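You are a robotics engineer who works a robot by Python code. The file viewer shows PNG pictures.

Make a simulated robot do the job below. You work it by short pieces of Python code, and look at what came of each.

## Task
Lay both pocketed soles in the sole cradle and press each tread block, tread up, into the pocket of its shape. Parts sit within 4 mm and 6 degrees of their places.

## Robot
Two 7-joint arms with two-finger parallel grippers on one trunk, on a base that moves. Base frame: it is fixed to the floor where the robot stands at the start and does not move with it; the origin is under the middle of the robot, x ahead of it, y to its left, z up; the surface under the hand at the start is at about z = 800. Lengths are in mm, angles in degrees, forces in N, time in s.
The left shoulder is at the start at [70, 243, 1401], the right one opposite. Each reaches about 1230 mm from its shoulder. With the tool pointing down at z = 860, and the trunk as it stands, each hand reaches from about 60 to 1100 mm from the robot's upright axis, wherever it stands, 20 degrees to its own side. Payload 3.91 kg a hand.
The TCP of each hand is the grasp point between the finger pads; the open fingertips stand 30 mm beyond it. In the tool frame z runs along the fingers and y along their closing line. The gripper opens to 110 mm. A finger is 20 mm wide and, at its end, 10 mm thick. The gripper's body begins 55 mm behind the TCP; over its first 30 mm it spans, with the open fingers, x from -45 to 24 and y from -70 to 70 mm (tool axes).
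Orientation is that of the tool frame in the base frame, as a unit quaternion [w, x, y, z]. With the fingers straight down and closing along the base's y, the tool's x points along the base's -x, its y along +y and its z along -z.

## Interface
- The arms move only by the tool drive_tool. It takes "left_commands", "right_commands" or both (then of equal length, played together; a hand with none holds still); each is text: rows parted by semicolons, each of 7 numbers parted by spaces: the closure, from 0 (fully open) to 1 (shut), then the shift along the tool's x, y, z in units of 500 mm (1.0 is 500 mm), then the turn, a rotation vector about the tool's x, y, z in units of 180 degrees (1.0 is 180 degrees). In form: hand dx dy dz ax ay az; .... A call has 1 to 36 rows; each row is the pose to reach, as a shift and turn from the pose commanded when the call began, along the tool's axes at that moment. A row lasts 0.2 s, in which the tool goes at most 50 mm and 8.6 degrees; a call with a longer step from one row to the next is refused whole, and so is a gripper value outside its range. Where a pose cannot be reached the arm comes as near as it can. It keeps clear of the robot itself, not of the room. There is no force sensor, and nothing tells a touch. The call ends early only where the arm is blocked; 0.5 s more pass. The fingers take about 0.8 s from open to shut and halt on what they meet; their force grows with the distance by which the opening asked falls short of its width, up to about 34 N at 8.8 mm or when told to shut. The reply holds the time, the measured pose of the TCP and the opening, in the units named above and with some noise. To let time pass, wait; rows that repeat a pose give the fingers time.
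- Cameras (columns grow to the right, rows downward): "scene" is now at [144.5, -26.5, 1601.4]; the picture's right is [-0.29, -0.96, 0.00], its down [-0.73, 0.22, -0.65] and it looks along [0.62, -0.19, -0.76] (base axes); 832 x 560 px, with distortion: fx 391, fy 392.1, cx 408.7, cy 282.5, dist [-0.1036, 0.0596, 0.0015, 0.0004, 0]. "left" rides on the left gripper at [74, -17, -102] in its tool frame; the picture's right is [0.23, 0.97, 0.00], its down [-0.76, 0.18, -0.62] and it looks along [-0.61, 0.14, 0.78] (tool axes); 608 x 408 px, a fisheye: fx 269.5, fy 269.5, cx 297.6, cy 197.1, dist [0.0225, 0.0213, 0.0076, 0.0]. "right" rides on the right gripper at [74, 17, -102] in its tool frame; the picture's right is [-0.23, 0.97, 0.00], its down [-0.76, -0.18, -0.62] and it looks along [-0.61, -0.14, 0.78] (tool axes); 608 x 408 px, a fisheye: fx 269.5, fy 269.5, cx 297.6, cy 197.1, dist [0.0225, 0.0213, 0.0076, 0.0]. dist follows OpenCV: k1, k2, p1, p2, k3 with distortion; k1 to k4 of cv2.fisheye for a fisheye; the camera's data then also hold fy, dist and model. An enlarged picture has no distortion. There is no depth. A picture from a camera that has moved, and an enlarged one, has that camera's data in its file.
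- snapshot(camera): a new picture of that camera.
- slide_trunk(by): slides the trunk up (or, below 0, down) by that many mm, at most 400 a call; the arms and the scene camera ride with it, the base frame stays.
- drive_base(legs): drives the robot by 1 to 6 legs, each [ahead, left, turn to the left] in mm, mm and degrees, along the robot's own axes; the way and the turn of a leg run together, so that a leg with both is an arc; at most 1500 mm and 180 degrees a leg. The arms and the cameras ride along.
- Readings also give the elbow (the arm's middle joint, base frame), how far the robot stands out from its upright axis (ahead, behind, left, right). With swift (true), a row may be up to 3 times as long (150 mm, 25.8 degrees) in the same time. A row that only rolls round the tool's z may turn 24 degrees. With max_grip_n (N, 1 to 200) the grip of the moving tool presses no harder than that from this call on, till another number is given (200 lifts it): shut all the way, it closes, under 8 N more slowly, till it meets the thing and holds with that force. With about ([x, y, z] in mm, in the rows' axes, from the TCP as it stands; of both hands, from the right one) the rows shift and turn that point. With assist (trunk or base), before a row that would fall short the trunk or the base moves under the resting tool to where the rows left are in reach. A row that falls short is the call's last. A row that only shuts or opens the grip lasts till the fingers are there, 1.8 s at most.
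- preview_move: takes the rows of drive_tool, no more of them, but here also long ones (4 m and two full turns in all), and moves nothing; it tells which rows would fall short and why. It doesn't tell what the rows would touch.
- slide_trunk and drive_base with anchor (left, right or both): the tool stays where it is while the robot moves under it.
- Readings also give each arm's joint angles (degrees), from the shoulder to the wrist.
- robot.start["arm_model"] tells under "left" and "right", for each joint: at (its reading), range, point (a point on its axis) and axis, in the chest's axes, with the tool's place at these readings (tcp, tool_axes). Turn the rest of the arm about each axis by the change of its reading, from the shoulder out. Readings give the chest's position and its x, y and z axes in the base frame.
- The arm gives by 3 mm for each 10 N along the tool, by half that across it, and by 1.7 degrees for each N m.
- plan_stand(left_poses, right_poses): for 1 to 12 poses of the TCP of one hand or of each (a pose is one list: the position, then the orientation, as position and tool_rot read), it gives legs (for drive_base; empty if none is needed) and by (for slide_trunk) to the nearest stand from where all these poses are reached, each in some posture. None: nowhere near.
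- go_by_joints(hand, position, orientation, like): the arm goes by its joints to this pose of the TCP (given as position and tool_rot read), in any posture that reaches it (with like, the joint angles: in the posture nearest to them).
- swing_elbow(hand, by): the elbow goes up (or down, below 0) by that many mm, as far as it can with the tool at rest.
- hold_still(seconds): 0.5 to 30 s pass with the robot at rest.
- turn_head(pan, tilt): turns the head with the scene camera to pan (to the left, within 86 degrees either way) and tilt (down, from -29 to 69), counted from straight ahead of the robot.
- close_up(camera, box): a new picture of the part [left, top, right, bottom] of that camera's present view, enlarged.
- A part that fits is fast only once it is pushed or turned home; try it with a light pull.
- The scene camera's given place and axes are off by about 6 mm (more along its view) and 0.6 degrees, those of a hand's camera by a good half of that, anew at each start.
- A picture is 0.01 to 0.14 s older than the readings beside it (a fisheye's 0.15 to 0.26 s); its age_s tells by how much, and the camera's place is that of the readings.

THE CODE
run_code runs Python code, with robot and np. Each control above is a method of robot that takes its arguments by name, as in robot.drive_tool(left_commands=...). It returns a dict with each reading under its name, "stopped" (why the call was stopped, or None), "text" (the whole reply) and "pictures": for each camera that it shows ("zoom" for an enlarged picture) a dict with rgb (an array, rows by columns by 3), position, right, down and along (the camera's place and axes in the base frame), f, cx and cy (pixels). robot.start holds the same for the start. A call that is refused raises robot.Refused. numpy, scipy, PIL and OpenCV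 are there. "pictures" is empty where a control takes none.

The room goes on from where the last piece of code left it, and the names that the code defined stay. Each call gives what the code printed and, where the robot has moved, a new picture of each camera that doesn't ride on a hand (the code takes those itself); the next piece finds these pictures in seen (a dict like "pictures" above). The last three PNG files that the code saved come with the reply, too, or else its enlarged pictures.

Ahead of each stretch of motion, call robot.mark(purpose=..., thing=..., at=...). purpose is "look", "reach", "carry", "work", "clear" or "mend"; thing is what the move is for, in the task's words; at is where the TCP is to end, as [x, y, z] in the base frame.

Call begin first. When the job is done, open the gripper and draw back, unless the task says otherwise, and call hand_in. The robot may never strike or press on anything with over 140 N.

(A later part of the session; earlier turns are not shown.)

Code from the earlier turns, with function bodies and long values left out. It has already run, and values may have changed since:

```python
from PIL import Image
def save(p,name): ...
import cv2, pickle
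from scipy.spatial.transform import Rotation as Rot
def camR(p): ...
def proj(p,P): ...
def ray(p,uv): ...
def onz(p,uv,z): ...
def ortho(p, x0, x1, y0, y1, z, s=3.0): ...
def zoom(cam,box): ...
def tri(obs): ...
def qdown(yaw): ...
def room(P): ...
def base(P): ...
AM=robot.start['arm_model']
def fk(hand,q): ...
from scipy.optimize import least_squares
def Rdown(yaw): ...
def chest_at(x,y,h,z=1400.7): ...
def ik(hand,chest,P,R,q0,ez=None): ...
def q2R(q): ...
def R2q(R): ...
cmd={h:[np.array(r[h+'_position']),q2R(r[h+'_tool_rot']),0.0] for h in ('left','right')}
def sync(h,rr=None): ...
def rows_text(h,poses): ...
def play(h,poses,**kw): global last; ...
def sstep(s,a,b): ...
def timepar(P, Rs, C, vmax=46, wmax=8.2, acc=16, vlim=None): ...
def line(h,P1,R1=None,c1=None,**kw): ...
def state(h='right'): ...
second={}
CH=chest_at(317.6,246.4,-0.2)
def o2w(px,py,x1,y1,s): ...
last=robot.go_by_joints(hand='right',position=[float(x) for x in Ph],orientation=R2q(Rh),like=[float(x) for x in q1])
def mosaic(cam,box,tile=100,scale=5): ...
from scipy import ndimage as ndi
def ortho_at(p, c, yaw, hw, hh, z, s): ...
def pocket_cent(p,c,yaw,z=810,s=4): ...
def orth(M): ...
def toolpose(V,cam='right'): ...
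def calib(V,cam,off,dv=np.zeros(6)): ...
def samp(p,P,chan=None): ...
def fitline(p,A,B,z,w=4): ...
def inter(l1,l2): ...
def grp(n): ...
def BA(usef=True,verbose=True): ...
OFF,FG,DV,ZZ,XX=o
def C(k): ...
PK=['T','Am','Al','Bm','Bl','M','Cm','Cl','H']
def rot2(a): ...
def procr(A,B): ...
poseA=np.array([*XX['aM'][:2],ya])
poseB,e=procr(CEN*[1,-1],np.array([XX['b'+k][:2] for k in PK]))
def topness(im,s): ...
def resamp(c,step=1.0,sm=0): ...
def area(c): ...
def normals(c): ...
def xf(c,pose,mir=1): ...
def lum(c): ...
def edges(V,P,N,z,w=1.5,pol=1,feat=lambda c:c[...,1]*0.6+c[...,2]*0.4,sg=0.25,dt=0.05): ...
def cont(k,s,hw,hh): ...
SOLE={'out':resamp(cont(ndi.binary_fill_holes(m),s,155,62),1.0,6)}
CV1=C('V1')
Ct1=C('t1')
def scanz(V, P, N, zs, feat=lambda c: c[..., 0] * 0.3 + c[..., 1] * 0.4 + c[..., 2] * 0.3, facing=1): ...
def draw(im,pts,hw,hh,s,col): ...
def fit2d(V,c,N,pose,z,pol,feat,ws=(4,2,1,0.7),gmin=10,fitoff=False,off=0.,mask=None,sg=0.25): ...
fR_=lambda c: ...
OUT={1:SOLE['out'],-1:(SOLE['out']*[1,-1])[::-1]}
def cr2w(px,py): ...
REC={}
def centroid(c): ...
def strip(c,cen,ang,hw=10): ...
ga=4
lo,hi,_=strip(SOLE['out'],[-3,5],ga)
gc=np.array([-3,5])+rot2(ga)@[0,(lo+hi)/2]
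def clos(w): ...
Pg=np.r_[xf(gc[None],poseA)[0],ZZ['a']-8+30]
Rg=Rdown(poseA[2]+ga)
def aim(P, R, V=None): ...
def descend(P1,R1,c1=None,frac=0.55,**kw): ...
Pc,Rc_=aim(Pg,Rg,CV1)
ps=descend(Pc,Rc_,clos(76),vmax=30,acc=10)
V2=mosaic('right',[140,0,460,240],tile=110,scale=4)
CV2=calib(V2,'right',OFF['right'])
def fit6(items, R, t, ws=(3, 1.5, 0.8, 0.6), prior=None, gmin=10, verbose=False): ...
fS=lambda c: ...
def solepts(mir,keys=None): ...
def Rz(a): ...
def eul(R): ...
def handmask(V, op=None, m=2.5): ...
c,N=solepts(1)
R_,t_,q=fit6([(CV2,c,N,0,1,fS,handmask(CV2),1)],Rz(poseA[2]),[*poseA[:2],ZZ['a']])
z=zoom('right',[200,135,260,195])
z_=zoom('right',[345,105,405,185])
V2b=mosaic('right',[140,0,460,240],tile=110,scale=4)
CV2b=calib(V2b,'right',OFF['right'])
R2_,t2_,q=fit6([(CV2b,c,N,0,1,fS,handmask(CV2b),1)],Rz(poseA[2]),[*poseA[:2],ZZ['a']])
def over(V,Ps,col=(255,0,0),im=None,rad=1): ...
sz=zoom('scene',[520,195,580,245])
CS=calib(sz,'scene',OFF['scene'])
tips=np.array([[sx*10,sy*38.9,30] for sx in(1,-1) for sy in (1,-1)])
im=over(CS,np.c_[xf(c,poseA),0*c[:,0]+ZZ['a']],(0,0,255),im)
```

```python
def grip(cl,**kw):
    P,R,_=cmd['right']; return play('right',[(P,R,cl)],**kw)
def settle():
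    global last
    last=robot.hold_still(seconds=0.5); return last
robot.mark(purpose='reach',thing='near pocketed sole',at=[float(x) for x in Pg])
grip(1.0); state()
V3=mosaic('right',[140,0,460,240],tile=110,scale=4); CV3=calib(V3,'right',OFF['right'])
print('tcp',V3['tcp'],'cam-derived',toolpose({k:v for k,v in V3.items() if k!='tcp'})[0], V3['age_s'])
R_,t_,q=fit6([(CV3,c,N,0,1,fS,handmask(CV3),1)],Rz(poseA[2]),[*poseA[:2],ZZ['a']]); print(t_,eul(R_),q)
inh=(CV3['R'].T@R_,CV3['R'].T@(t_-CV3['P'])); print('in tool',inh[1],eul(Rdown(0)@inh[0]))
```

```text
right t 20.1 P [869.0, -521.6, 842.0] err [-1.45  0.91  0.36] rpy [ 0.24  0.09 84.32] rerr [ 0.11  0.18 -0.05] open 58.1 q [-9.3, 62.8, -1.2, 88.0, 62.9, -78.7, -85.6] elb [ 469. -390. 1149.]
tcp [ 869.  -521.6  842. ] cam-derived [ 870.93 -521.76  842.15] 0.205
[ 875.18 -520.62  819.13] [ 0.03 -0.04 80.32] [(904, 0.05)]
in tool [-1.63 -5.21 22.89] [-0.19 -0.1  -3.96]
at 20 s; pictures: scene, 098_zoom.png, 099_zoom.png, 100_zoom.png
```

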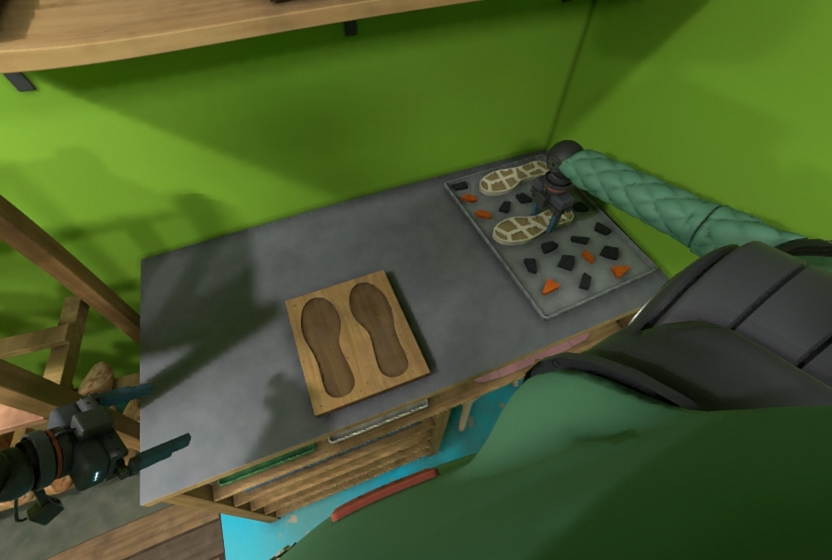

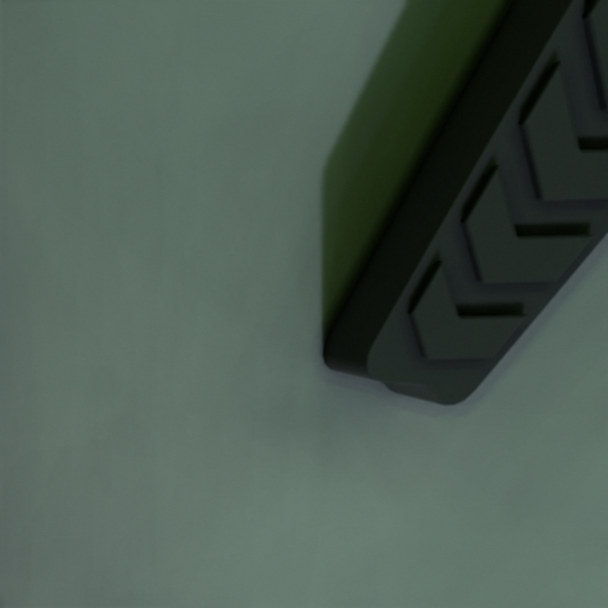

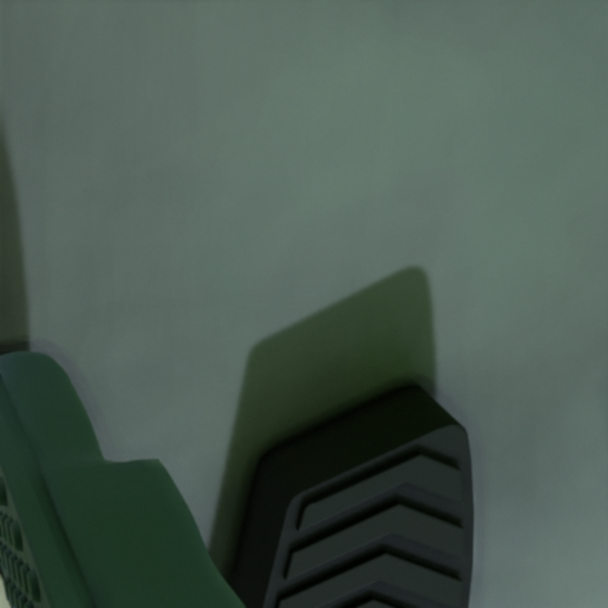

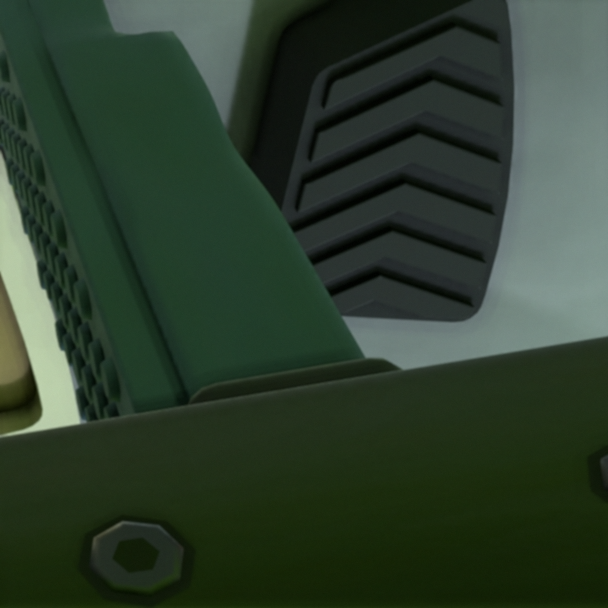

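```python
from scipy.special import comb
def yawof(R): return np.degrees(np.arctan2(-R[1,0],-R[0,0]))
def hop(P1,R1,dyaw,c1=None,h=90,cs=(0.25,0.8),**kw):
    P0,R0,c0=cmd['right']; c1=c0 if c1 is None else c1; P1=np.array(P1,float); s=np.linspace(0,1,500); zt=max(P0[2],P1[2]) if h<0 else min(P0[2],P1[2])+h
    zt=max(zt,P0[2],P1[2])
    cp=np.array([P0,[*P0[:2],P0[2]+0.6*(zt-P0[2])],[*P0[:2],zt],[*P1[:2],zt],[*P1[:2],P1[2]+0.6*(zt-P1[2])],P1])
    B=np.array([comb(5,i)*s**i*(1-s)**(5-i) for i in range(6)]).T; P=B@cp; a=B[:,3:].sum(1)
    d=(yawof(R1)-yawof(R0)); d=d+360*round((dyaw-d)/360)
    rest=Rot.from_matrix(R1@(Rz(d)@R0).T).as_rotvec()
    Rs=Rot.from_rotvec(rest*a[:,None])*Rot.from_euler('z',(d*a)[:,None],degrees=True)*Rot.from_matrix(R0)
    return timepar(P,Rs,c0+(c1-c0)*sstep(s,*cs),**kw)
def tool_for(Ro,to,inh):
    R=Ro@inh[0].T; return to-R@inh[1],R
def tiny(): Image.new('RGB',(8,8)).save('t.png')
Ph,Rh=tool_for(Rz(REC[1][2]),np.r_[REC[1][:2],ZZ['c']+6+15],inh); print(Ph,yawof(Rh),eul(Rh@Rdown(0).T))
ps=hop(Ph,Rh,-91,h=100,vmax=42,acc=12); print(len(ps))
pv=robot.preview_move(right_commands=rows_text('right',ps)); print(pv['text'])
assert 'every row' in pv['text']
robot.mark(purpose='carry',thing='pocketed sole to the left recess of the sole cradle',at=[float(Ph[0]),float(Ph[1]),float(Ph[2]-11)])
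play('right',ps); state(); settle(); state()
V4=mosaic('right',[40,0,560,250],tile=105,scale=4); CV4=calib(V4,'right',OFF['right'])
print('tcp',V4['tcp'],'cam-derived',toolpose({k:v for k,v in V4.items() if k!='tcp'})[0])
Image.fromarray(V4['rgb']).resize((1248,600)).save('a.png')
```

```text
[836.18 154.26 866.33] -6.845973588506056 [ 0.2   0.08 -6.85]
22
every row is in reach
right t 25.6 P [836.3, 153.4, 866.9] err [ 0.12 -0.86  0.57] rpy [ 0.1   0.24 -6.65] rerr [-0.08  0.16  0.19] open 57.8 q [19.6, 32.5, -51.0, 120.6, 36.7, -104.1, 66.4] elb [ 607. -143.  965.]
right t 26.1 P [836.5, 153.6, 866.5] err [ 0.32 -0.66  0.17] rpy [ 0.1   0.24 -6.65] rerr [-0.08  0.16  0.19] open 57.8 q [19.6, 32.4, -51.0, 120.6, 36.7, -104.1, 66.4] elb [ 602. -142.  966.]
tcp [836.5 153.6 866.5] cam-derived [837.26 154.87 865.9 ]
at 26 s; pictures: scene, a.png
```

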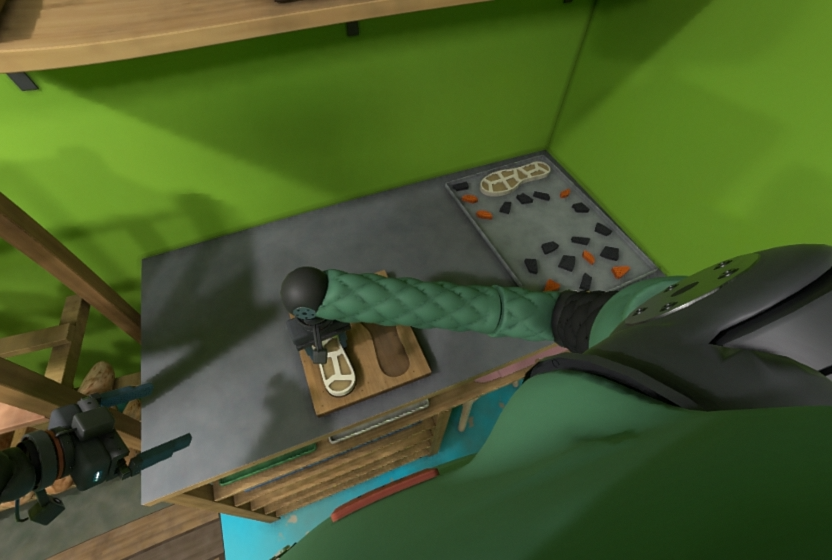

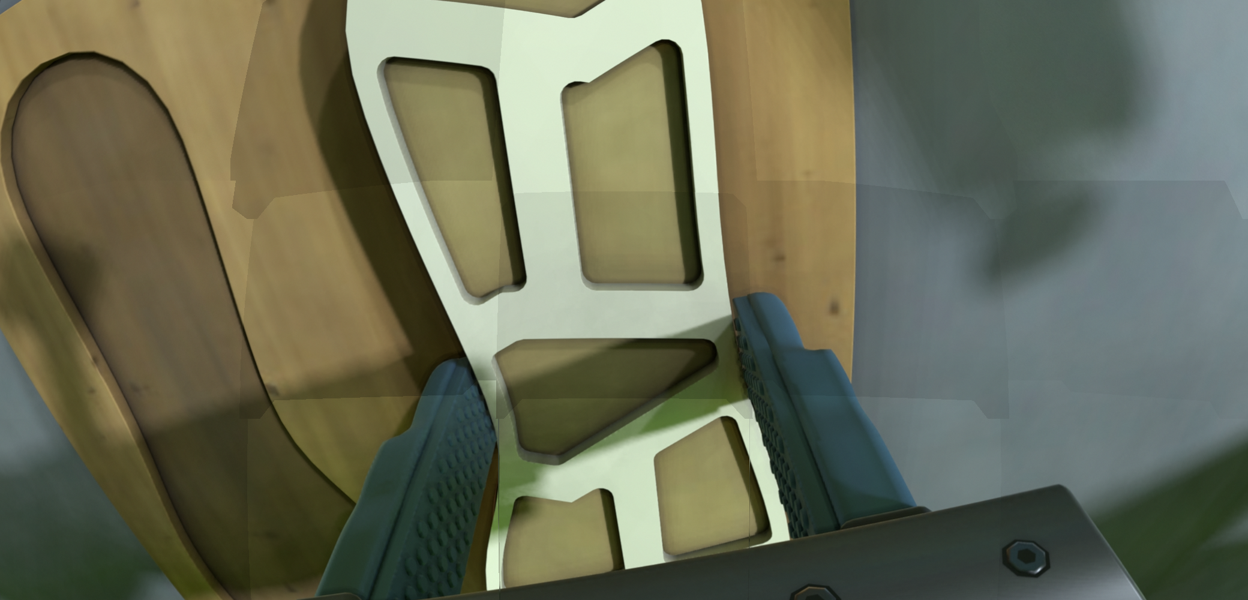

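```python
CRC=np.array([XX[k][:2] for k in ('cNR','cFR','cFL','cNL')]); CRO=CRC.mean(0)
crout=resamp(CRC,2.0); crN=-normals(crout); kk=np.min(np.linalg.norm(crout[:,None]-CRC[None],axis=2),1)>5; crout,crN=crout[kk],crN[kk]
def recpts(mir):
    c=OUT[mir]; N=normals(c); return xf(c+N*0.92,REC[mir]),N@rot2(REC[mir][2]).T
def solemask(V,R,t,mir,m=3):
    poly=(OUT[mir]+normals(OUT[mir])*m).astype(np.float32)
    def f(P):
        ok=np.ones(len(P),bool); o=R.T@(V['position']-t); D=(P-V['position'])@R
        for zl_ in (0,-7,-15):
            tt=(zl_-o[2])/D[:,2]; q=o[:2]+D[:,:2]*tt[:,None]
            ok&=np.array([cv2.pointPolygonTest(poly,(float(a),float(b)),False)<0 for a,b in q])|(tt>1.0)
        return ok
    return f
fW=lambda c:c[...,0]*1.0-c[...,2]*0.3
def fitcradle(V,mask,mirs=(1,-1),prior=None):
    cs=[crout]+[recpts(m)[0] for m in mirs]; Ns=[crN]+[recpts(m)[1] for m in mirs]
    return fit6([(V,np.vstack(cs)-CRO,np.vstack(Ns),0,1,fW,mask,1)],np.eye(3),[*CRO,ZZ['c']],prior=prior,gmin=8)
def both(f,g): return lambda P:f(P)&g(P)
Rs_,ts_,q=fit6([(CV4,c,N,0,1,fS,handmask(CV4),1)],CV4['R']@inh[0],CV4['P']+CV4['R']@inh[1]); print('sole',ts_,eul(Rs_),q)
inh2=(CV4['R'].T@Rs_,CV4['R'].T@(ts_-CV4['P'])); print('in tool',inh2[1],eul(Rdown(0)@inh2[0]))
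Rc_,tc_,q=fitcradle(CV4,both(handmask(CV4),solemask(CV4,Rs_,ts_,1))); print('cradle',tc_-[*CRO,ZZ['c']],eul(Rc_),q)
def rel(Rc_,tc_,Rs_,ts_,mir):
    Rt=Rc_@Rz(REC[mir][2]); tt=tc_+Rc_@np.r_[REC[mir][:2]-CRO,0]; return Rt.T@(ts_-tt),eul(Rt.T@Rs_)
print('sole in recess frame',rel(Rc_,tc_,Rs_,ts_,1))
# scene and left cameras
sz=zoom('scene',[295,325,435,420]); CS=calib(sz,'scene',OFF['scene'])
VL=mosaic('left',[170,30,370,140],tile=70,scale=5); CL=calib(VL,'left',OFF['left'])
for nm,V in (('scene',CS),('left',CL)):
    Ra,ta,q=fitcradle(V,solemask(V,Rs_,ts_,1),prior=[3,3,1,.1,.1,.5]); print(nm,ta-[*CRO,ZZ['c']],eul(Ra),q)
    Rb,tb,q=fit6([(V,c,N,0,1,fS,None,1)],Rs_,ts_,prior=[3,3,.5,1,1,1]); print('  ',rel(Ra,ta,Rb,tb,1),q)
im=over(CL,np.c_[c,0*c[:,0]]@Rb.T+tb,rad=0); Image.fromarray(im).save('a.png')
```

```text
sole [837.89 148.92 843.24] [ -0.24   0.21 -10.63] [(878, 0.05)]
in tool [-1.72 -5.19 22.93] [-0.34 -0.02 -3.99]
cradle [ 0.96  0.05 -0.09] [ 0.05 -0.09  0.09] [(435, 0.049)]
sole in recess frame (array([-0.08, -0.09, 20.87]), array([-0.31,  0.29,  0.07]))
scene [-0.24  0.06  0.39] [ 0.08 -0.05  0.02] [(587, 0.049)]
   (array([ 0.85, -0.01, 18.77]), array([-0.11,  0.24,  0.15])) [(926, 0.05)]
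left [ 0.93 -0.91  0.68] [ 0.08  0.14 -0.07] [(878, 0.094)]
   (array([-0.03, -0.97, 20.84]), array([-0.07,  0.17,  0.24])) [(1934, 0.098)]
at 26 s; pictures: a.png
```

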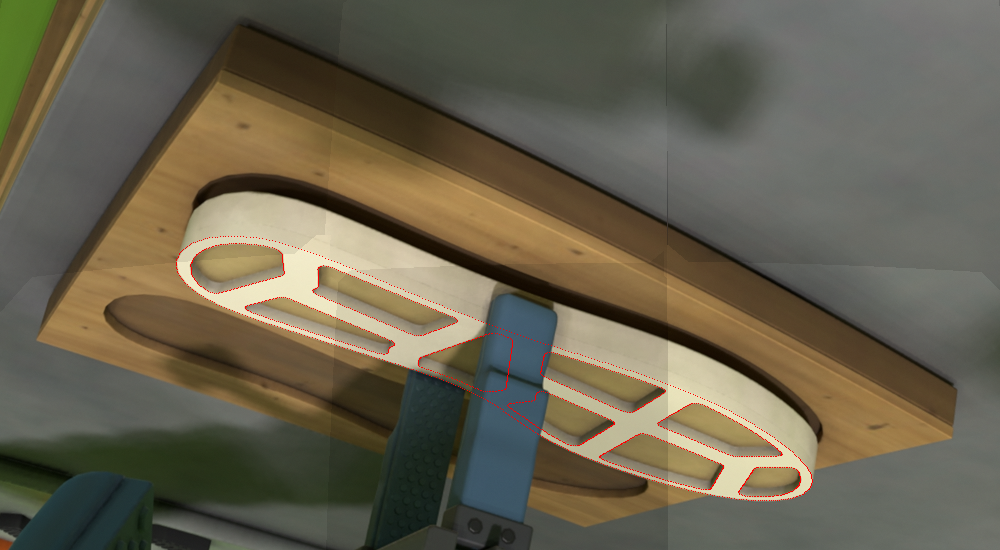

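```python
def shift_cmd(dP,drot=(0,0,0),about=None):
    P,R,_=cmd['right']; Q=Rot.from_rotvec(np.radians(drot)).as_matrix(); a=P if about is None else about
    return a+Q@(P-a)+np.array(dP),Q@R
P1,R1=shift_cmd([0.05,0.1,-11.4],np.r_[Rz(REC[1][2])@[0.2,-0.22,0]]+[0,0,-0.12],about=cmd['right'][0]+[0,0,-25])
robot.mark(purpose='carry',thing='pocketed sole into the left recess of the sole cradle',at=[float(x) for x in P1])
ps=descend(P1,R1,vmax=5,acc=3); print(len(ps)); play('right',ps); settle(); state()
V5=mosaic('right',[40,0,460,250],tile=105,scale=4); CV5=calib(V5,'right',OFF['right'])
Rs_,ts_,q=fit6([(CV5,c,N,0,1,fS,handmask(CV5),1)],CV5['R']@inh[0],CV5['P']+CV5['R']@inh[1]); print('sole',ts_,eul(Rs_),q)
Rc_,tc_,q=fitcradle(CV5,both(handmask(CV5),solemask(CV5,Rs_,ts_,1))); print('cradle',tc_-[*CRO,ZZ['c']],eul(Rc_),q)
print('sole in recess frame',rel(Rc_,tc_,Rs_,ts_,1))
save(zoom('left',[190,45,350,135]),'a.png')
```

```text
3
right t 27.4 P [836.5, 153.9, 857.0] err [ 0.38 -0.39  2.07] rpy [ 0.    0.   -7.11] rerr [-0.36  0.19 -0.14] open 57.8 q [19.1, 32.4, -51.3, 119.9, 35.8, -103.0, 66.4] elb [ 605. -143.  965.]
sole [837.76 148.22 833.89] [ -0.24   0.06 -11.12] [(882, 0.05)]
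cradle [ 0.73 -0.67  0.76] [-0.1  -0.07  0.06] [(372, 0.049)]
sole in recess frame (array([-0.02, -0.1 , 10.83]), array([-0.15,  0.14, -0.38]))
at 27 s; pictures: scene, a.png
```

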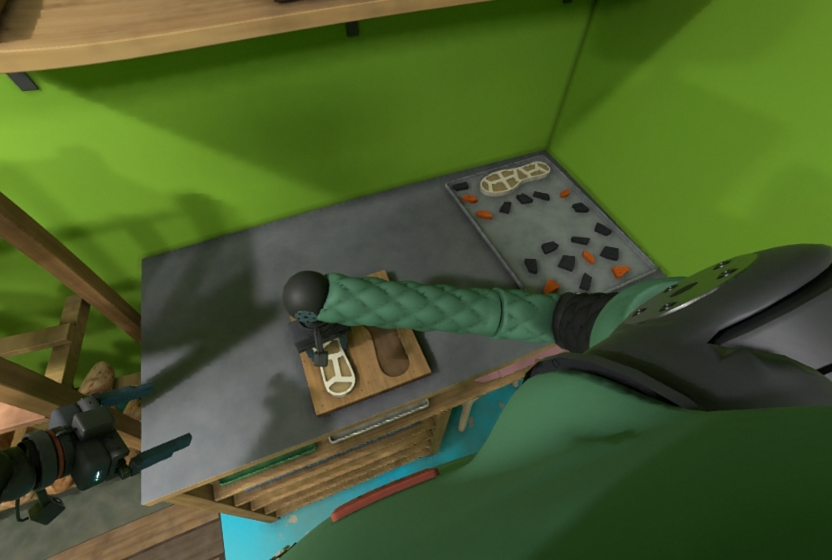

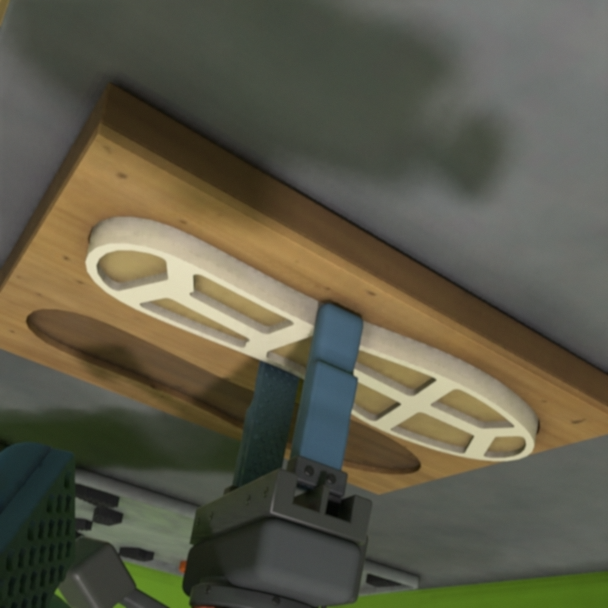

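```python
robot.mark(purpose='clear',thing='pocketed sole in the left recess',at=[float(x) for x in cmd['right'][0]])
grip(clos(74)); state()
V5=mosaic('right',[40,0,460,250],tile=105,scale=4); CV5=calib(V5,'right',OFF['right'])
Rs_,ts_,q=fit6([(CV5,c,N,0,1,fS,handmask(CV5),1)],Rs_,ts_); print('sole',ts_,eul(Rs_),q)
Rc_,tc_,q=fitcradle(CV5,both(handmask(CV5),solemask(CV5,Rs_,ts_,1))); print('cradle',tc_-[*CRO,ZZ['c']],eul(Rc_),q)
print('sole in recess frame',rel(Rc_,tc_,Rs_,ts_,1))
V=C('far'); print('back',room(onz(V,[[0,157],[400,135],[680,120]],801)),'side',room(onz(V,[[700,150],[800,310]],801)))
gB=np.r_[xf(np.array([[-3,4.95]]),poseB,-1)[0],841.3]; print(room(gB))
sz=zoom('scene',[500,130,600,200]); CS=calib(sz,'scene',OFF['scene'])
im=sz['rgb'].copy()
for u in (1220,1230,1240): im=over(CS,base([[u,v,801] for v in range(-600,-200,8)]),im=im)
for v in (-560,-580): im=over(CS,base([[u,v,801] for u in range(900,1240,8)]),im=im,col=(0,0,255))
Image.fromarray(im).save('a.png')
# gripper outline in the earlier scene picture
Pt=np.array([876.5,-232.3,1043.0]); Rt=Rdown(0); im=second['t1']['rgb'].copy()
for zz in (-55,-85,-110):
    im=over(Ct1,np.array([[x,y,zz] for x in (-45,24) for y in range(-70,71,5)]+[[x,y,zz] for x in range(-45,25,5) for y in (-70,70)])@Rt.T+Pt,im=im,col=(255,255 if zz==-85 else 0,255 if zz==-110 else 0))
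Image.fromarray(im[:330,:420]).save('b.png')
```

```text
right t 28.0 P [836.5, 153.6, 854.4] err [ 0.38 -0.69 -0.53] rpy [ 0.47 -0.2  -7.11] rerr [ 0.08 -0.06 -0.14] open 74.1 q [18.9, 32.5, -51.3, 119.8, 35.7, -102.5, 66.3] elb [ 602. -145.  963.]
sole [837.63 149.14 832.47] [  0.05   0.13 -11.05] [(1007, 0.05)]
cradle [ 0.7   0.25 -1.01] [ 0.19 -0.02  0.1 ] [(354, 0.049)]
sole in recess frame (array([-0.1 , -0.06, 10.85]), array([-0.14,  0.11, -0.35]))
back [[1255.71 -150.58  801.  ]
 [1256.96 -388.48  801.  ]
 [1257.46 -558.03  801.  ]] side [[1227.31 -560.54  801.  ]
 [1080.34 -569.23  801.  ]]
[1161.34 -392.27  841.3 ]
at 28 s; pictures: scene, a.png, b.png
```

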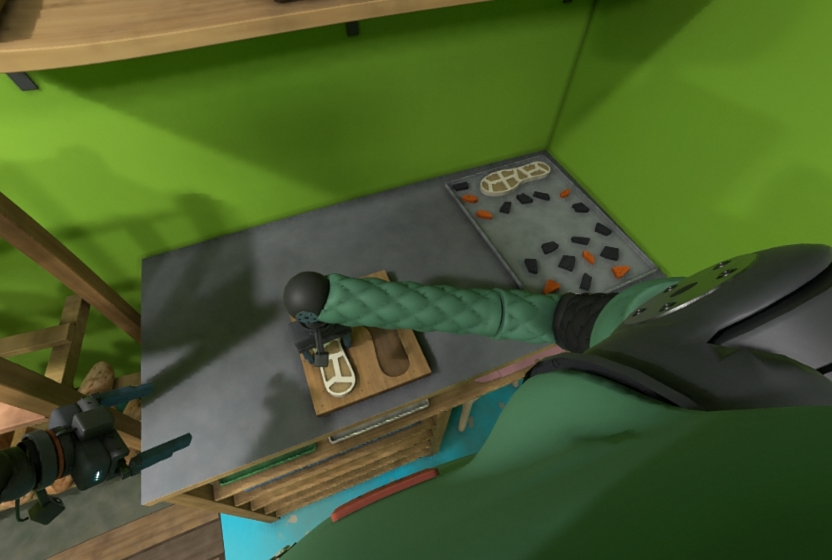

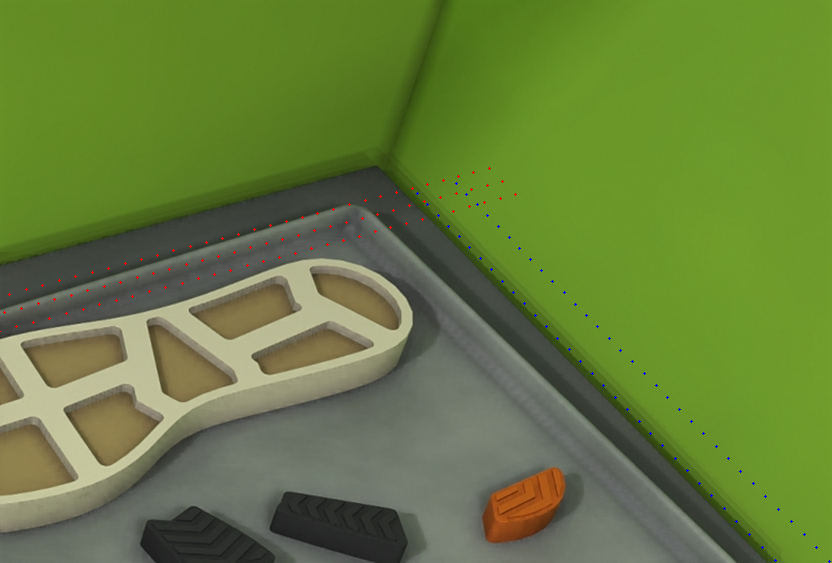

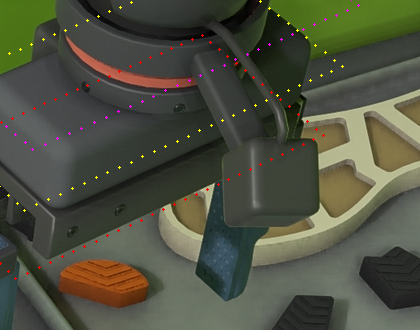

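```python
VT=mosaic('scene',[440,145,670,325],tile=115,scale=5); CT=calib(VT,'scene',OFF['scene'])
Cfar=C('far')
print('FR',room(tri([(Cfar,[630,138]),(Ct1,[512,32])])[0]))
def cross(V,u0,u1,v,z,s=6):
    us=np.arange(u0,u1,1/s); vs=np.arange(v-15,v+15,1/s); U,Vv=np.meshgrid(us,vs); return np.nan_to_num(samp(V,base(np.dstack([U,Vv,0*U+z])))).astype(np.uint8)
ims=[]
for z in (808,812,816,820):
    ims.append(np.vstack([cross(V,1160,1250,-395,z) for V in (CV1,Cfar,CT)]))
im=np.hstack(ims); im=np.clip(im*1.3,0,255).astype(np.uint8); im[:,::60]=(255,0,0); Image.fromarray(im).resize((1620,405)).save('a.png')
```

```text
FR [1220.92 -512.73  816.72]
at 28 s; pictures: a.png
```

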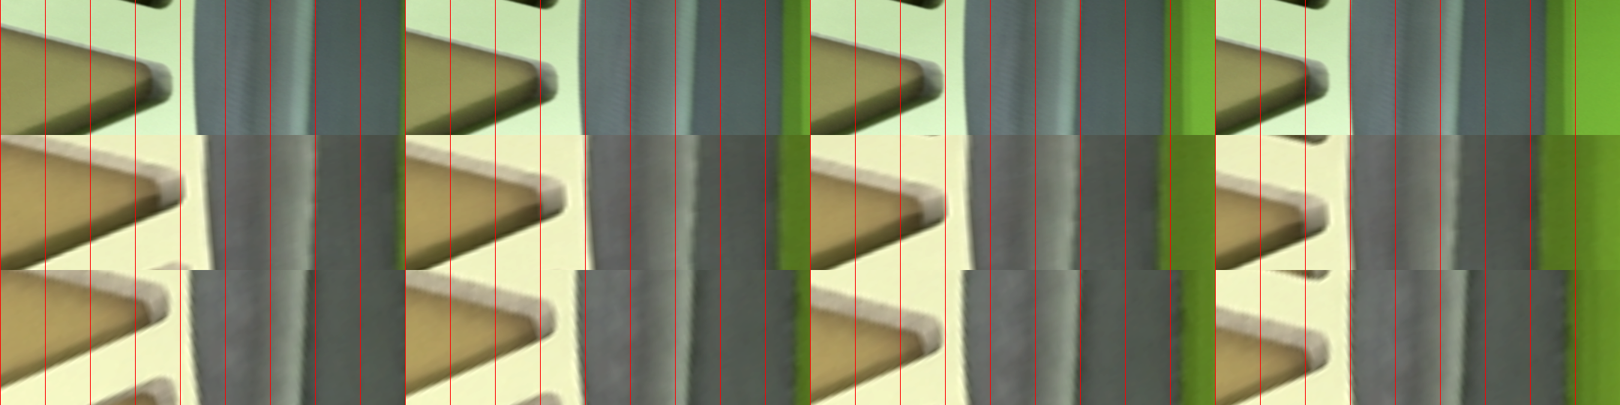

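```python
def jac(q):
    m=AM['right']; R=np.eye(3); t=np.zeros(3); A=[];Pp=[]
    for i in range(7):
        p=np.array(m['point'][i]); a=np.array(m['axis'][i]); a=a/np.linalg.norm(a); Pp.append(R@p+t); A.append(R@a)
        Ri=Rot.from_rotvec(a*np.radians(q[i]-m['at'][i])).as_matrix(); t=R@(p-Ri@p)+t; R=R@Ri
    P=R@np.array(m['tcp'])+t; A=np.array(A); Pp=np.array(Pp)
    return CH[1]@P+CH[0],CH[1]@R@np.array(m['tool_axes']).T,np.vstack([CH[1]@np.cross(A,P-Pp).T,CH[1]@A.T]),CH[1]@Pp[3]+CH[0]
def simq(q,poses,P0,R0):
    q=np.array(q,float); Pk,Rk,_,_=jac(q); dP=Pk-P0; dR=Rk@R0.T; out=[]
    for P,R,_ in poses:
        Pa,Ra,_,_=jac(q)
        for f in np.arange(1,7)/6:
            Pk,Rk,J,el=jac(q); Pt=Pa+(P+dP-Pa)*f; Rt=Rot.from_rotvec(Rot.from_matrix(dR@R@Ra.T).as_rotvec()*f).as_matrix()@Ra
            q+=np.degrees(np.linalg.pinv(J)@np.r_[Pt-Pk,Rot.from_matrix(Rt@Rk.T).as_rotvec()])
        out.append((q.copy(),room(el)))
    return out
keep=list(cmd['right']); cmd['right']=[Pc,Rdown(84.3),1]
o_=simq([-9.3,62.8,-1.2,88.0,62.9,-78.7,-85.6],hop(Ph,Rh,-91,h=100),Pc,Rdown(84.3)); print(o_[-1]); cmd['right']=keep
Ph2=gB+[0,0,32]; Rh2=Rdown(poseB[2]-4); ps=hop(Ph2,Rh2,86,c1=clos(72),h=100)
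for q,el in simq(last['right_joint angles'],ps,*cmd['right'][:2])[::3]: print(q.round(),el.round())
print(robot.preview_move(right_commands=rows_text('right',ps))['text']); tiny()
```

```text
(array([   3.62,   14.33,  -29.33,  120.73,   15.98, -115.94,   43.27]), array([457.71, -25.31, 875.77]))
[  19.   33.  -51.  121.   36. -104.   67.] [ 597. -151.  963.]
[  22.   42.  -46.  124.   46. -102.   54.] [ 615. -218. 1016.]
[ 23.  54. -42. 120.  55. -94.  31.] [ 607. -307. 1098.]
[ 23.  64. -39. 112.  63. -86.   4.] [ 592. -361. 1169.]
[ 25.  68. -38. 100.  69. -82. -24.] [ 586. -384. 1211.]
[ 29.  68. -38.  83.  72. -80. -55.] [ 599. -381. 1218.]
[ 37.  62. -40.  61.  71. -80. -86.] [ 643. -349. 1202.]
[ 40.  58. -41.  50.  69. -77. -96.] [ 673. -320. 1185.]
every row is in reach
at 28 s; pictures: scene, t.png
```

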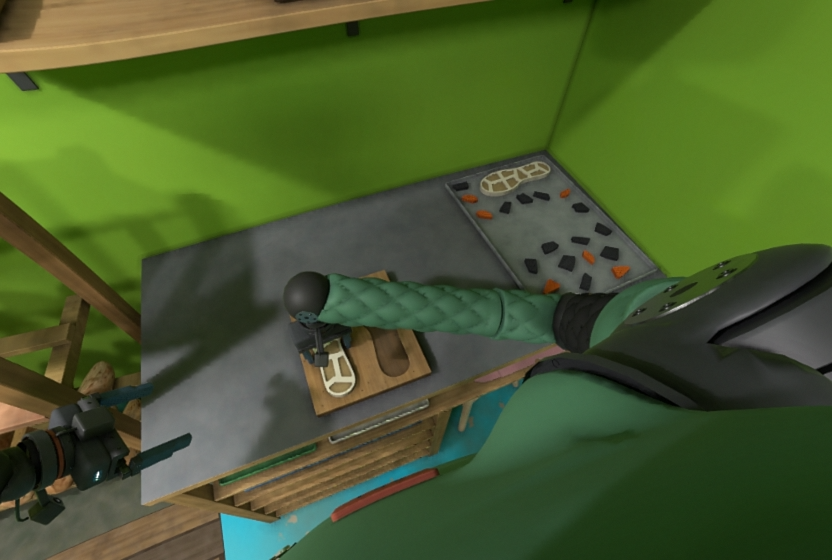

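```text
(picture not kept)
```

```python
robot.mark(purpose='reach',thing='far pocketed sole',at=[float(x) for x in gB])
play('right',ps); settle(); state()
V6=mosaic('right',[120,0,560,240],tile=110,scale=4); CV6=calib(V6,'right',OFF['right'])
cB,NB=solepts(-1)
Rs_,ts_,q=fit6([(CV6,cB,NB,0,1,fS,handmask(CV6),1)],Rz(poseB[2]),[*poseB[:2],ZZ['b']]); print('sole',ts_,eul(Rs_),q,poseB)
print('tcp',V6['tcp'],'cam-derived',toolpose({k:v for k,v in V6.items() if k!='tcp'})[0],'cmd',cmd['right'][0])
def truepose(V,Rf,tf,Rt,tt):
    # tool pose in the world, given a fitted (Rf,tf) and the true (Rt,tt) pose of a thing
    W=dict(V); Q=Rt@Rf.T; W['P']=Q@(V['P']-tf)+tt; W['R']=Q@V['R']; W['position']=Q@(V['position']-tf)+tt
    for a in('right','down','along'): W[a]=Q@V[a]
    return W
W6=truepose(CV6,Rs_,ts_,Rz(poseB[2]),np.array([*poseB[:2],ZZ['b']])); print(W6['P']-cmd['right'][0],np.degrees(Rot.from_matrix(W6['R']@cmd['right'][1].T).as_rotvec()))
Image.fromarray(V6['rgb']).resize((880,480)).save('a.png')
```

```text
right t 33.9 P [1062.1, -616.3, 871.9] err [ 2.28 -0.37 -1.4 ] rpy [ 0.16  0.02 79.29] rerr [ 0.02  0.16 -0.03] open 72.2 q [39.7, 58.9, -41.2, 51.3, 69.7, -77.5, -95.4] elb [ 672. -316. 1186.]
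sole [1055.56 -613.51  818.27] [ 0.02 -0.05 83.24] [(1262, 0.05)] [1055.26 -612.38   83.32]
tcp [1062.1 -616.3  871.9] cam-derived [1060.63 -616.02  873.29] cmd [1059.82 -615.93  873.3 ]
[1.23 0.95 0.68] [-0.03  0.12  0.08]
at 34 s; pictures: scene, a.png
```

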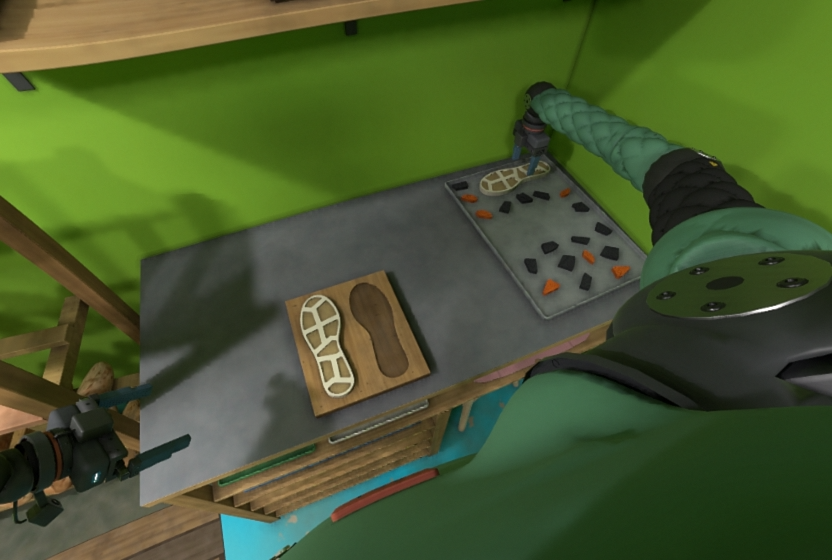

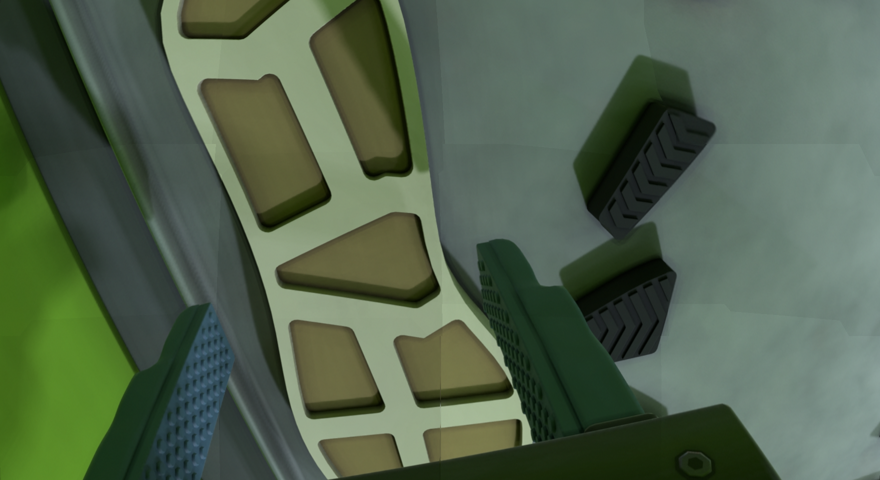

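```python
Pg=np.r_[gB[:2],ZZ['b']-7.7+30]; Pc,Rc_=aim(Pg,Rh2,W6)
play('right',descend(Pc,Rc_,vmax=14,acc=8)); grip(1.0); state()
V7=mosaic('right',[140,0,460,240],tile=110,scale=4); CV7=calib(V7,'right',OFF['right'])
R_,t_,q=fit6([(CV7,cB,NB,0,1,fS,handmask(CV7),1)],Rz(poseB[2]),[*poseB[:2],ZZ['b']]); print(t_,eul(R_),q)
inh=(CV7['R'].T@R_,CV7['R'].T@(t_-CV7['P'])); print('in tool',inh[1],eul(Rdown(0)@inh[0]))
Ph,Rh=tool_for(Rz(REC[-1][2]),np.r_[REC[-1][:2],ZZ['c']+5+15],inh); print(Ph,yawof(Rh),eul(Rh@Rdown(0).T))
ps=hop(Ph,Rh,-95,h=105,vmax=42,acc=12); print(len(ps))
# clearance of the swinging sole to the back wall and over the things below
for P,R,_ in ps[:12]:
    Q=room((np.c_[OUT[-1],0*OUT[-1][:,0]-15]@inh[0].T+inh[1])@R.T+P); print(Q[:,0].max().round(),Q[:,1].min().round(),Q[:,2].min().round(),end=' | ')
tiny()
```

```text
right t 36.2 P [1058.2, -618.0, 841.9] err [-0.4  -1.12  0.62] rpy [ 0.32  0.03 79.45] rerr [0.   0.44 0.21] open 57.6 q [39.3, 56.9, -41.3, 47.8, 69.0, -75.4, -97.2] elb [ 681. -305. 1173.]
[1053.73 -613.42  819.23] [ 0.   -0.09 83.22] [(911, 0.051)]
in tool [-3.06  5.21 22.44] [-0.28 -0.17  3.79]
[810.49  29.95 864.85] -15.17092374252775 [  0.27   0.19 -15.17]
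22
1196.0 -497.0 812.0 | 1194.0 -493.0 832.0 | 1184.0 -472.0 852.0 | 1170.0 -439.0 865.0 | 1156.0 -404.0 874.0 | 1143.0 -368.0 879.0 | 1130.0 -330.0 884.0 | 1118.0 -292.0 887.0 | 1105.0 -254.0 889.0 | 1092.0 -214.0 890.0 | 1079.0 -174.0 891.0 | 1065.0 -134.0 891.0 |
at 36 s; pictures: scene, t.png
```

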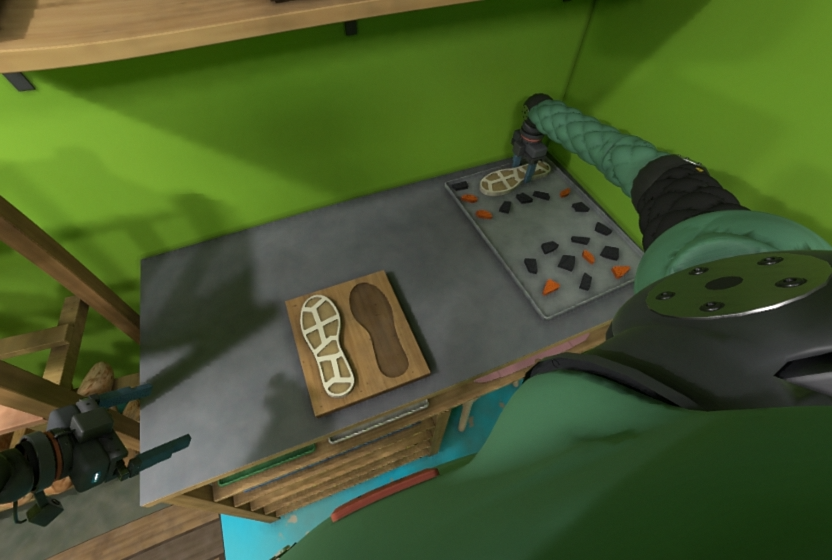

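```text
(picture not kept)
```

```python
robot.mark(purpose='carry',thing='pocketed sole to the right recess of the sole cradle',at=[float(Ph[0]),float(Ph[1]),float(Ph[2]-9)])
play('right',ps); settle(); state()
V8=mosaic('right',[40,0,580,250],tile=110,scale=4); CV8=calib(V8,'right',OFF['right'])
Rs_,ts_,q=fit6([(CV8,cB,NB,0,1,fS,handmask(CV8),1)],CV8['R']@inh[0],CV8['P']+CV8['R']@inh[1]); print('sole',ts_,eul(Rs_),q)
inh2=(CV8['R'].T@Rs_,CV8['R'].T@(ts_-CV8['P'])); print('in tool',inh2[1],eul(Rdown(0)@inh2[0]))
# the first sole, now in the cradle, from the scene camera's picture before this move and as measured at its release
SP={1:np.array([*(REC[1][:2]+rot2(REC[1][2])@[-0.1,-0.06]),REC[1][2]-0.35])}; ZS=ZZ['c']+10.85
mk=both(both(handmask(CV8),solemask(CV8,Rs_,ts_,-1)),solemask(CV8,Rz(SP[1][2]),np.r_[SP[1][:2],ZS],1))
Rc_,tc_,q=fitcradle(CV8,mk,mirs=(-1,),prior=[3,3,1.5,.15,.15,.5]); print('cradle',tc_-[*CRO,ZZ['c']],eul(Rc_),q, rel(Rc_,tc_,Rs_,ts_,-1))
cs=[crout,recpts(-1)[0]]; Ns=[crN,recpts(-1)[1]]
Rc_,tc_,q=fit6([(CV8,np.vstack(cs)-CRO,np.vstack(Ns),0,1,fW,mk,1),(CV8,xf(c,SP[1])-CRO,N@rot2(SP[1][2]).T,10.85,1,fS,both(handmask(CV8),solemask(CV8,Rs_,ts_,-1)),.7)],Rc_,tc_,prior=[3,3,1.5,.15,.15,.5],gmin=8)
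print('cradle+sole',tc_-[*CRO,ZZ['c']],eul(Rc_),q, rel(Rc_,tc_,Rs_,ts_,-1))
Image.fromarray(V8['rgb']).resize((1080,500)).save('a.png')
```

```text
right t 42.2 P [810.0, 29.9, 864.7] err [-0.49 -0.05 -0.15] rpy [  0.28   0.5  -15.06] rerr [0.1  0.3  0.11] open 57.6 q [13.8, 46.5, -45.3, 125.5, 42.2, -96.3, 70.5] elb [ 567. -264. 1027.]
sole [814.65  33.75 842.11] [ -0.11   0.41 -11.25] [(902, 0.049)]
in tool [-3.07  5.17 22.48] [-0.42 -0.01  3.75]
cradle [-0.1  -0.51 -0.03] [0.02 0.12 0.  ] [(122, 0.003)] (array([-0.05, -0.04, 19.67]), array([-0.11,  0.28,  0.13]))
cradle+sole [ 0.03 -0.29  0.12] [-0.11  0.08  0.05] [(122, 0.048), (992, 0.051)] (array([-0.15, -0.31, 19.41]), array([0.01, 0.35, 0.09]))
at 42 s; pictures: scene, a.png
```

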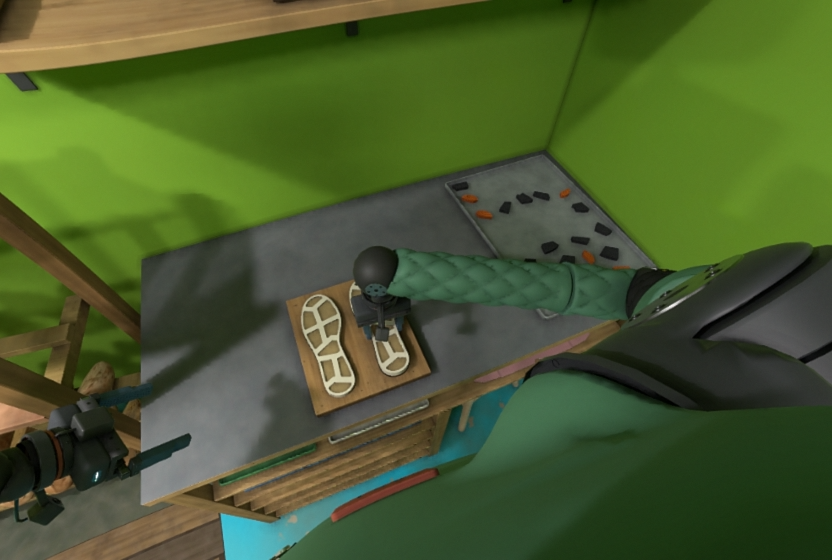

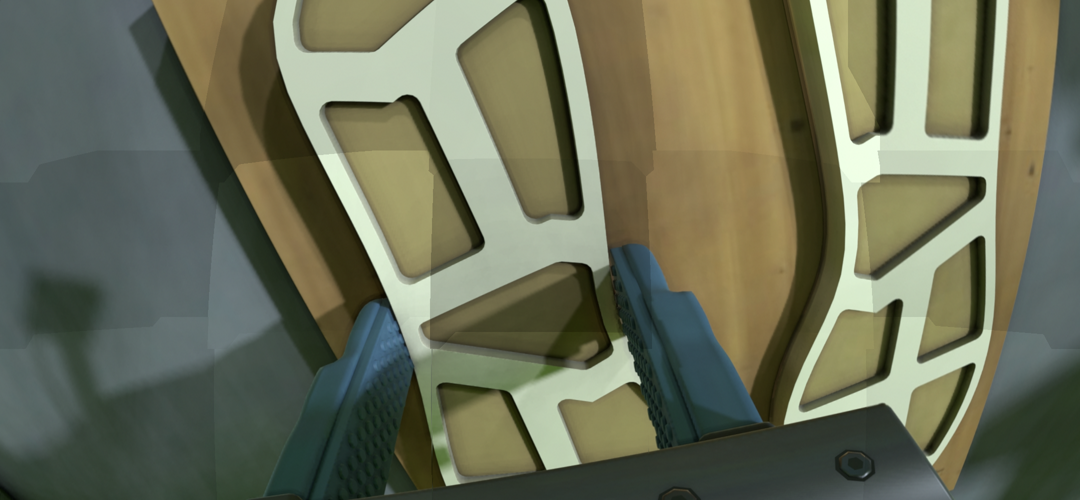

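```python
P1,R1=shift_cmd(np.r_[rot2(REC[-1][2])@[0.1,0.2],-9.8],np.r_[Rz(REC[-1][2])@[0.05,-0.2,0]]+[0,0,-0.03],about=cmd['right'][0]+[0,0,-25])
robot.mark(purpose='carry',thing='pocketed sole into the right recess of the sole cradle',at=[float(x) for x in P1])
play('right',descend(P1,R1,vmax=5,acc=3)); settle(); state()
def meas2():
    V=mosaic('right',[40,0,580,250],tile=110,scale=4); W=calib(V,'right',OFF['right'])
    Rs_,ts_,q=fit6([(W,cB,NB,0,1,fS,handmask(W),1)],W['R']@inh[0],W['P']+W['R']@inh[1]); print('sole',ts_,eul(Rs_),q)
    mk=both(both(handmask(W),solemask(W,Rs_,ts_,-1)),solemask(W,Rz(SP[1][2]),np.r_[SP[1][:2],ZS],1))
    Rc_,tc_,q=fit6([(W,crout-CRO,crN,0,1,fW,mk,1),(W,xf(c,SP[1])-CRO,N@rot2(SP[1][2]).T,10.85,1,fS,both(handmask(W),solemask(W,Rs_,ts_,-1)),.7)],np.eye(3),[*CRO,ZZ['c']],prior=[3,3,1.5,.15,.15,.5],gmin=8)
    print('cradle+sole',tc_-[*CRO,ZZ['c']],eul(Rc_),q, rel(Rc_,tc_,Rs_,ts_,-1)); return rel(Rc_,tc_,Rs_,ts_,-1)
rr=meas2()
if rr[0][2]<11.4 and np.abs(rr[1]).max()<0.7:
    robot.mark(purpose='clear',thing='pocketed sole in the right recess',at=[float(x) for x in cmd['right'][0]])
    grip(clos(72)); state(); rr=meas2()
save(zoom('left',[190,45,350,135]),'a.png')
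```

```text
right t 43.8 P [810.4, 29.6, 855.3] err [-0.14 -0.53  0.25] rpy [  0.2    0.26 -15.06] rerr [-0.06  0.29  0.14] open 57.6 q [13.4, 46.3, -45.7, 124.7, 41.5, -95.5, 70.2] elb [ 562. -264. 1025.]
sole [815.09  34.13 832.6 ] [ -0.19  -0.   -11.23] [(905, 0.05)]
cradle+sole [ 0.71  0.15 -0.52] [-0.1  -0.02  0.05] [(110, 0.05), (912, 0.05)] (array([-0.35, -0.39, 10.6 ]), array([-0.1 ,  0.04,  0.1 ]))
right t 44.3 P [810.7, 30.3, 854.3] err [ 0.16  0.17 -0.75] rpy [  0.08   0.24 -15.4 ] rerr [-0.17  0.31 -0.2 ] open 71.6 q [13.4, 46.2, -45.6, 124.6, 41.4, -95.6, 70.5] elb [ 561. -259. 1026.]
sole [815.22  34.46 832.57] [ -0.29   0.04 -11.6 ] [(1007, 0.049)]
cradle+sole [ 0.71  0.33 -0.67] [-0.21  0.03 -0.01] [(107, 0.059), (886, 0.051)] (array([-0.2 , -0.25, 10.6 ]), array([-0.08,  0.05, -0.21]))
at 44 s; pictures: scene, a.png
```

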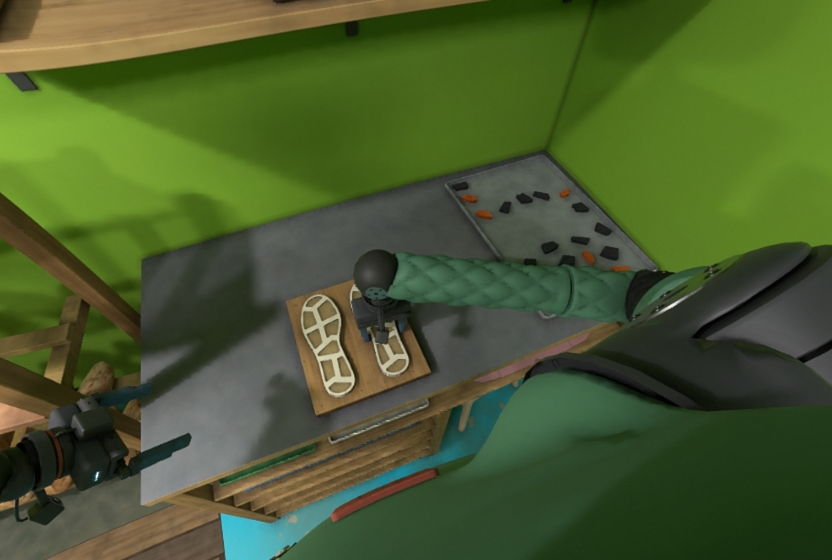

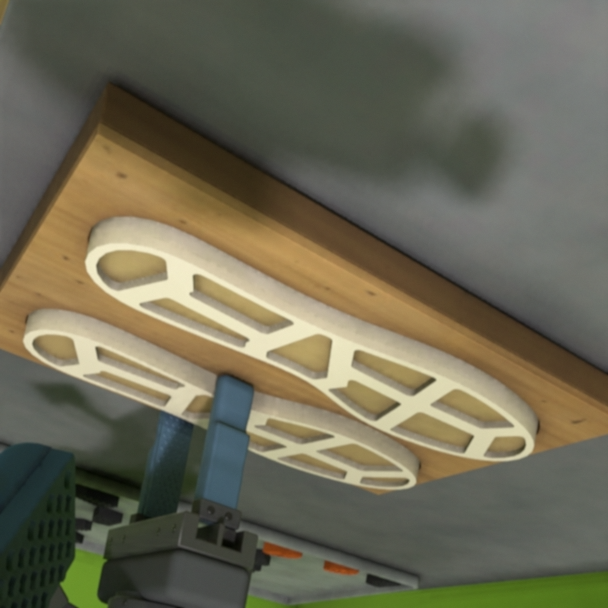

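```python
SP[-1]=np.array([*(REC[-1][:2]+rot2(REC[-1][2])@[-0.2,-0.25]),REC[-1][2]-0.21]); ZS=ZZ['c']+10.75; ZF=804.5
s=3; x1,y1=1140,-300
im=ortho(CT,580,x1,-730,y1,811,s); f_=im.astype(np.float32)
dark=(f_.max(2)<72)&(f_[...,2]>0.72*f_[...,1]); org=(f_[...,0]>f_[...,1]*1.35)&(f_[...,0]>f_[...,2]*2.2)&(f_[...,0]>60)
m=ndi.binary_opening(ndi.binary_fill_holes(ndi.binary_closing(dark|org,iterations=2)),iterations=3); lab,n=ndi.label(m); BL=[]
vis=im.copy()
for i in range(1,n+1):
    k=lab==i; A=k.sum()/s/s
    if 500<A<3000:
        cy_,cx_=ndi.center_of_mass(k); P=o2w(cx_,cy_,x1,y1,s); cs,_=cv2.findContours(k.astype(np.uint8),cv2.RETR_EXTERNAL,cv2.CHAIN_APPROX_NONE); cv2.drawContours(vis,cs,-1,(255,0,0),1)
        cc=max(cs,key=len)[:,0]; cv2.putText(vis,str(len(BL)),(int(cx_)-15,int(cy_)+10),0,1.2,(255,255,255),2)
        BL.append({'P':P,'A':A,'org':org[k].mean()>0.5,'sil':np.c_[x1-cc[:,1]/s,y1-cc[:,0]/s]})
print(len(BL),[(i,b['P'].round(),round(b['A']),b['org']) for i,b in enumerate(BL)])
Image.fromarray(vis).resize((860,1120)).save('a.png')
```

```text
18 [(0, array([1126., -656.]), 2777, np.False_), (1, array([ 985., -407.]), 1388, np.True_), (2, array([ 974., -551.]), 1690, np.False_), (3, array([ 974., -479.]), 1483, np.False_), (4, array([ 956., -606.]), 1490, np.False_), (5, array([ 925., -677.]), 1050, np.True_), (6, array([ 796., -714.]), 1470, np.False_), (7, array([ 857., -669.]), 1787, np.False_), (8, array([ 797., -478.]), 1527, np.False_), (9, array([ 777., -393.]), 1682, np.False_), (10, array([ 769., -571.]), 1339, np.False_), (11, array([ 762., -657.]), 1789, np.False_), (12, array([ 733., -481.]), 1951, np.False_), (13, array([ 716., -544.]), 990, np.True_), (14, array([ 702., -388.]), 1394, np.True_), (15, array([ 692., -606.]), 2079, np.False_), (16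, array([ 663., -474.]), 1353, np.False_), (17, array([ 637., -579.]), 1464, np.True_)]
at 44 s; pictures: a.png
```

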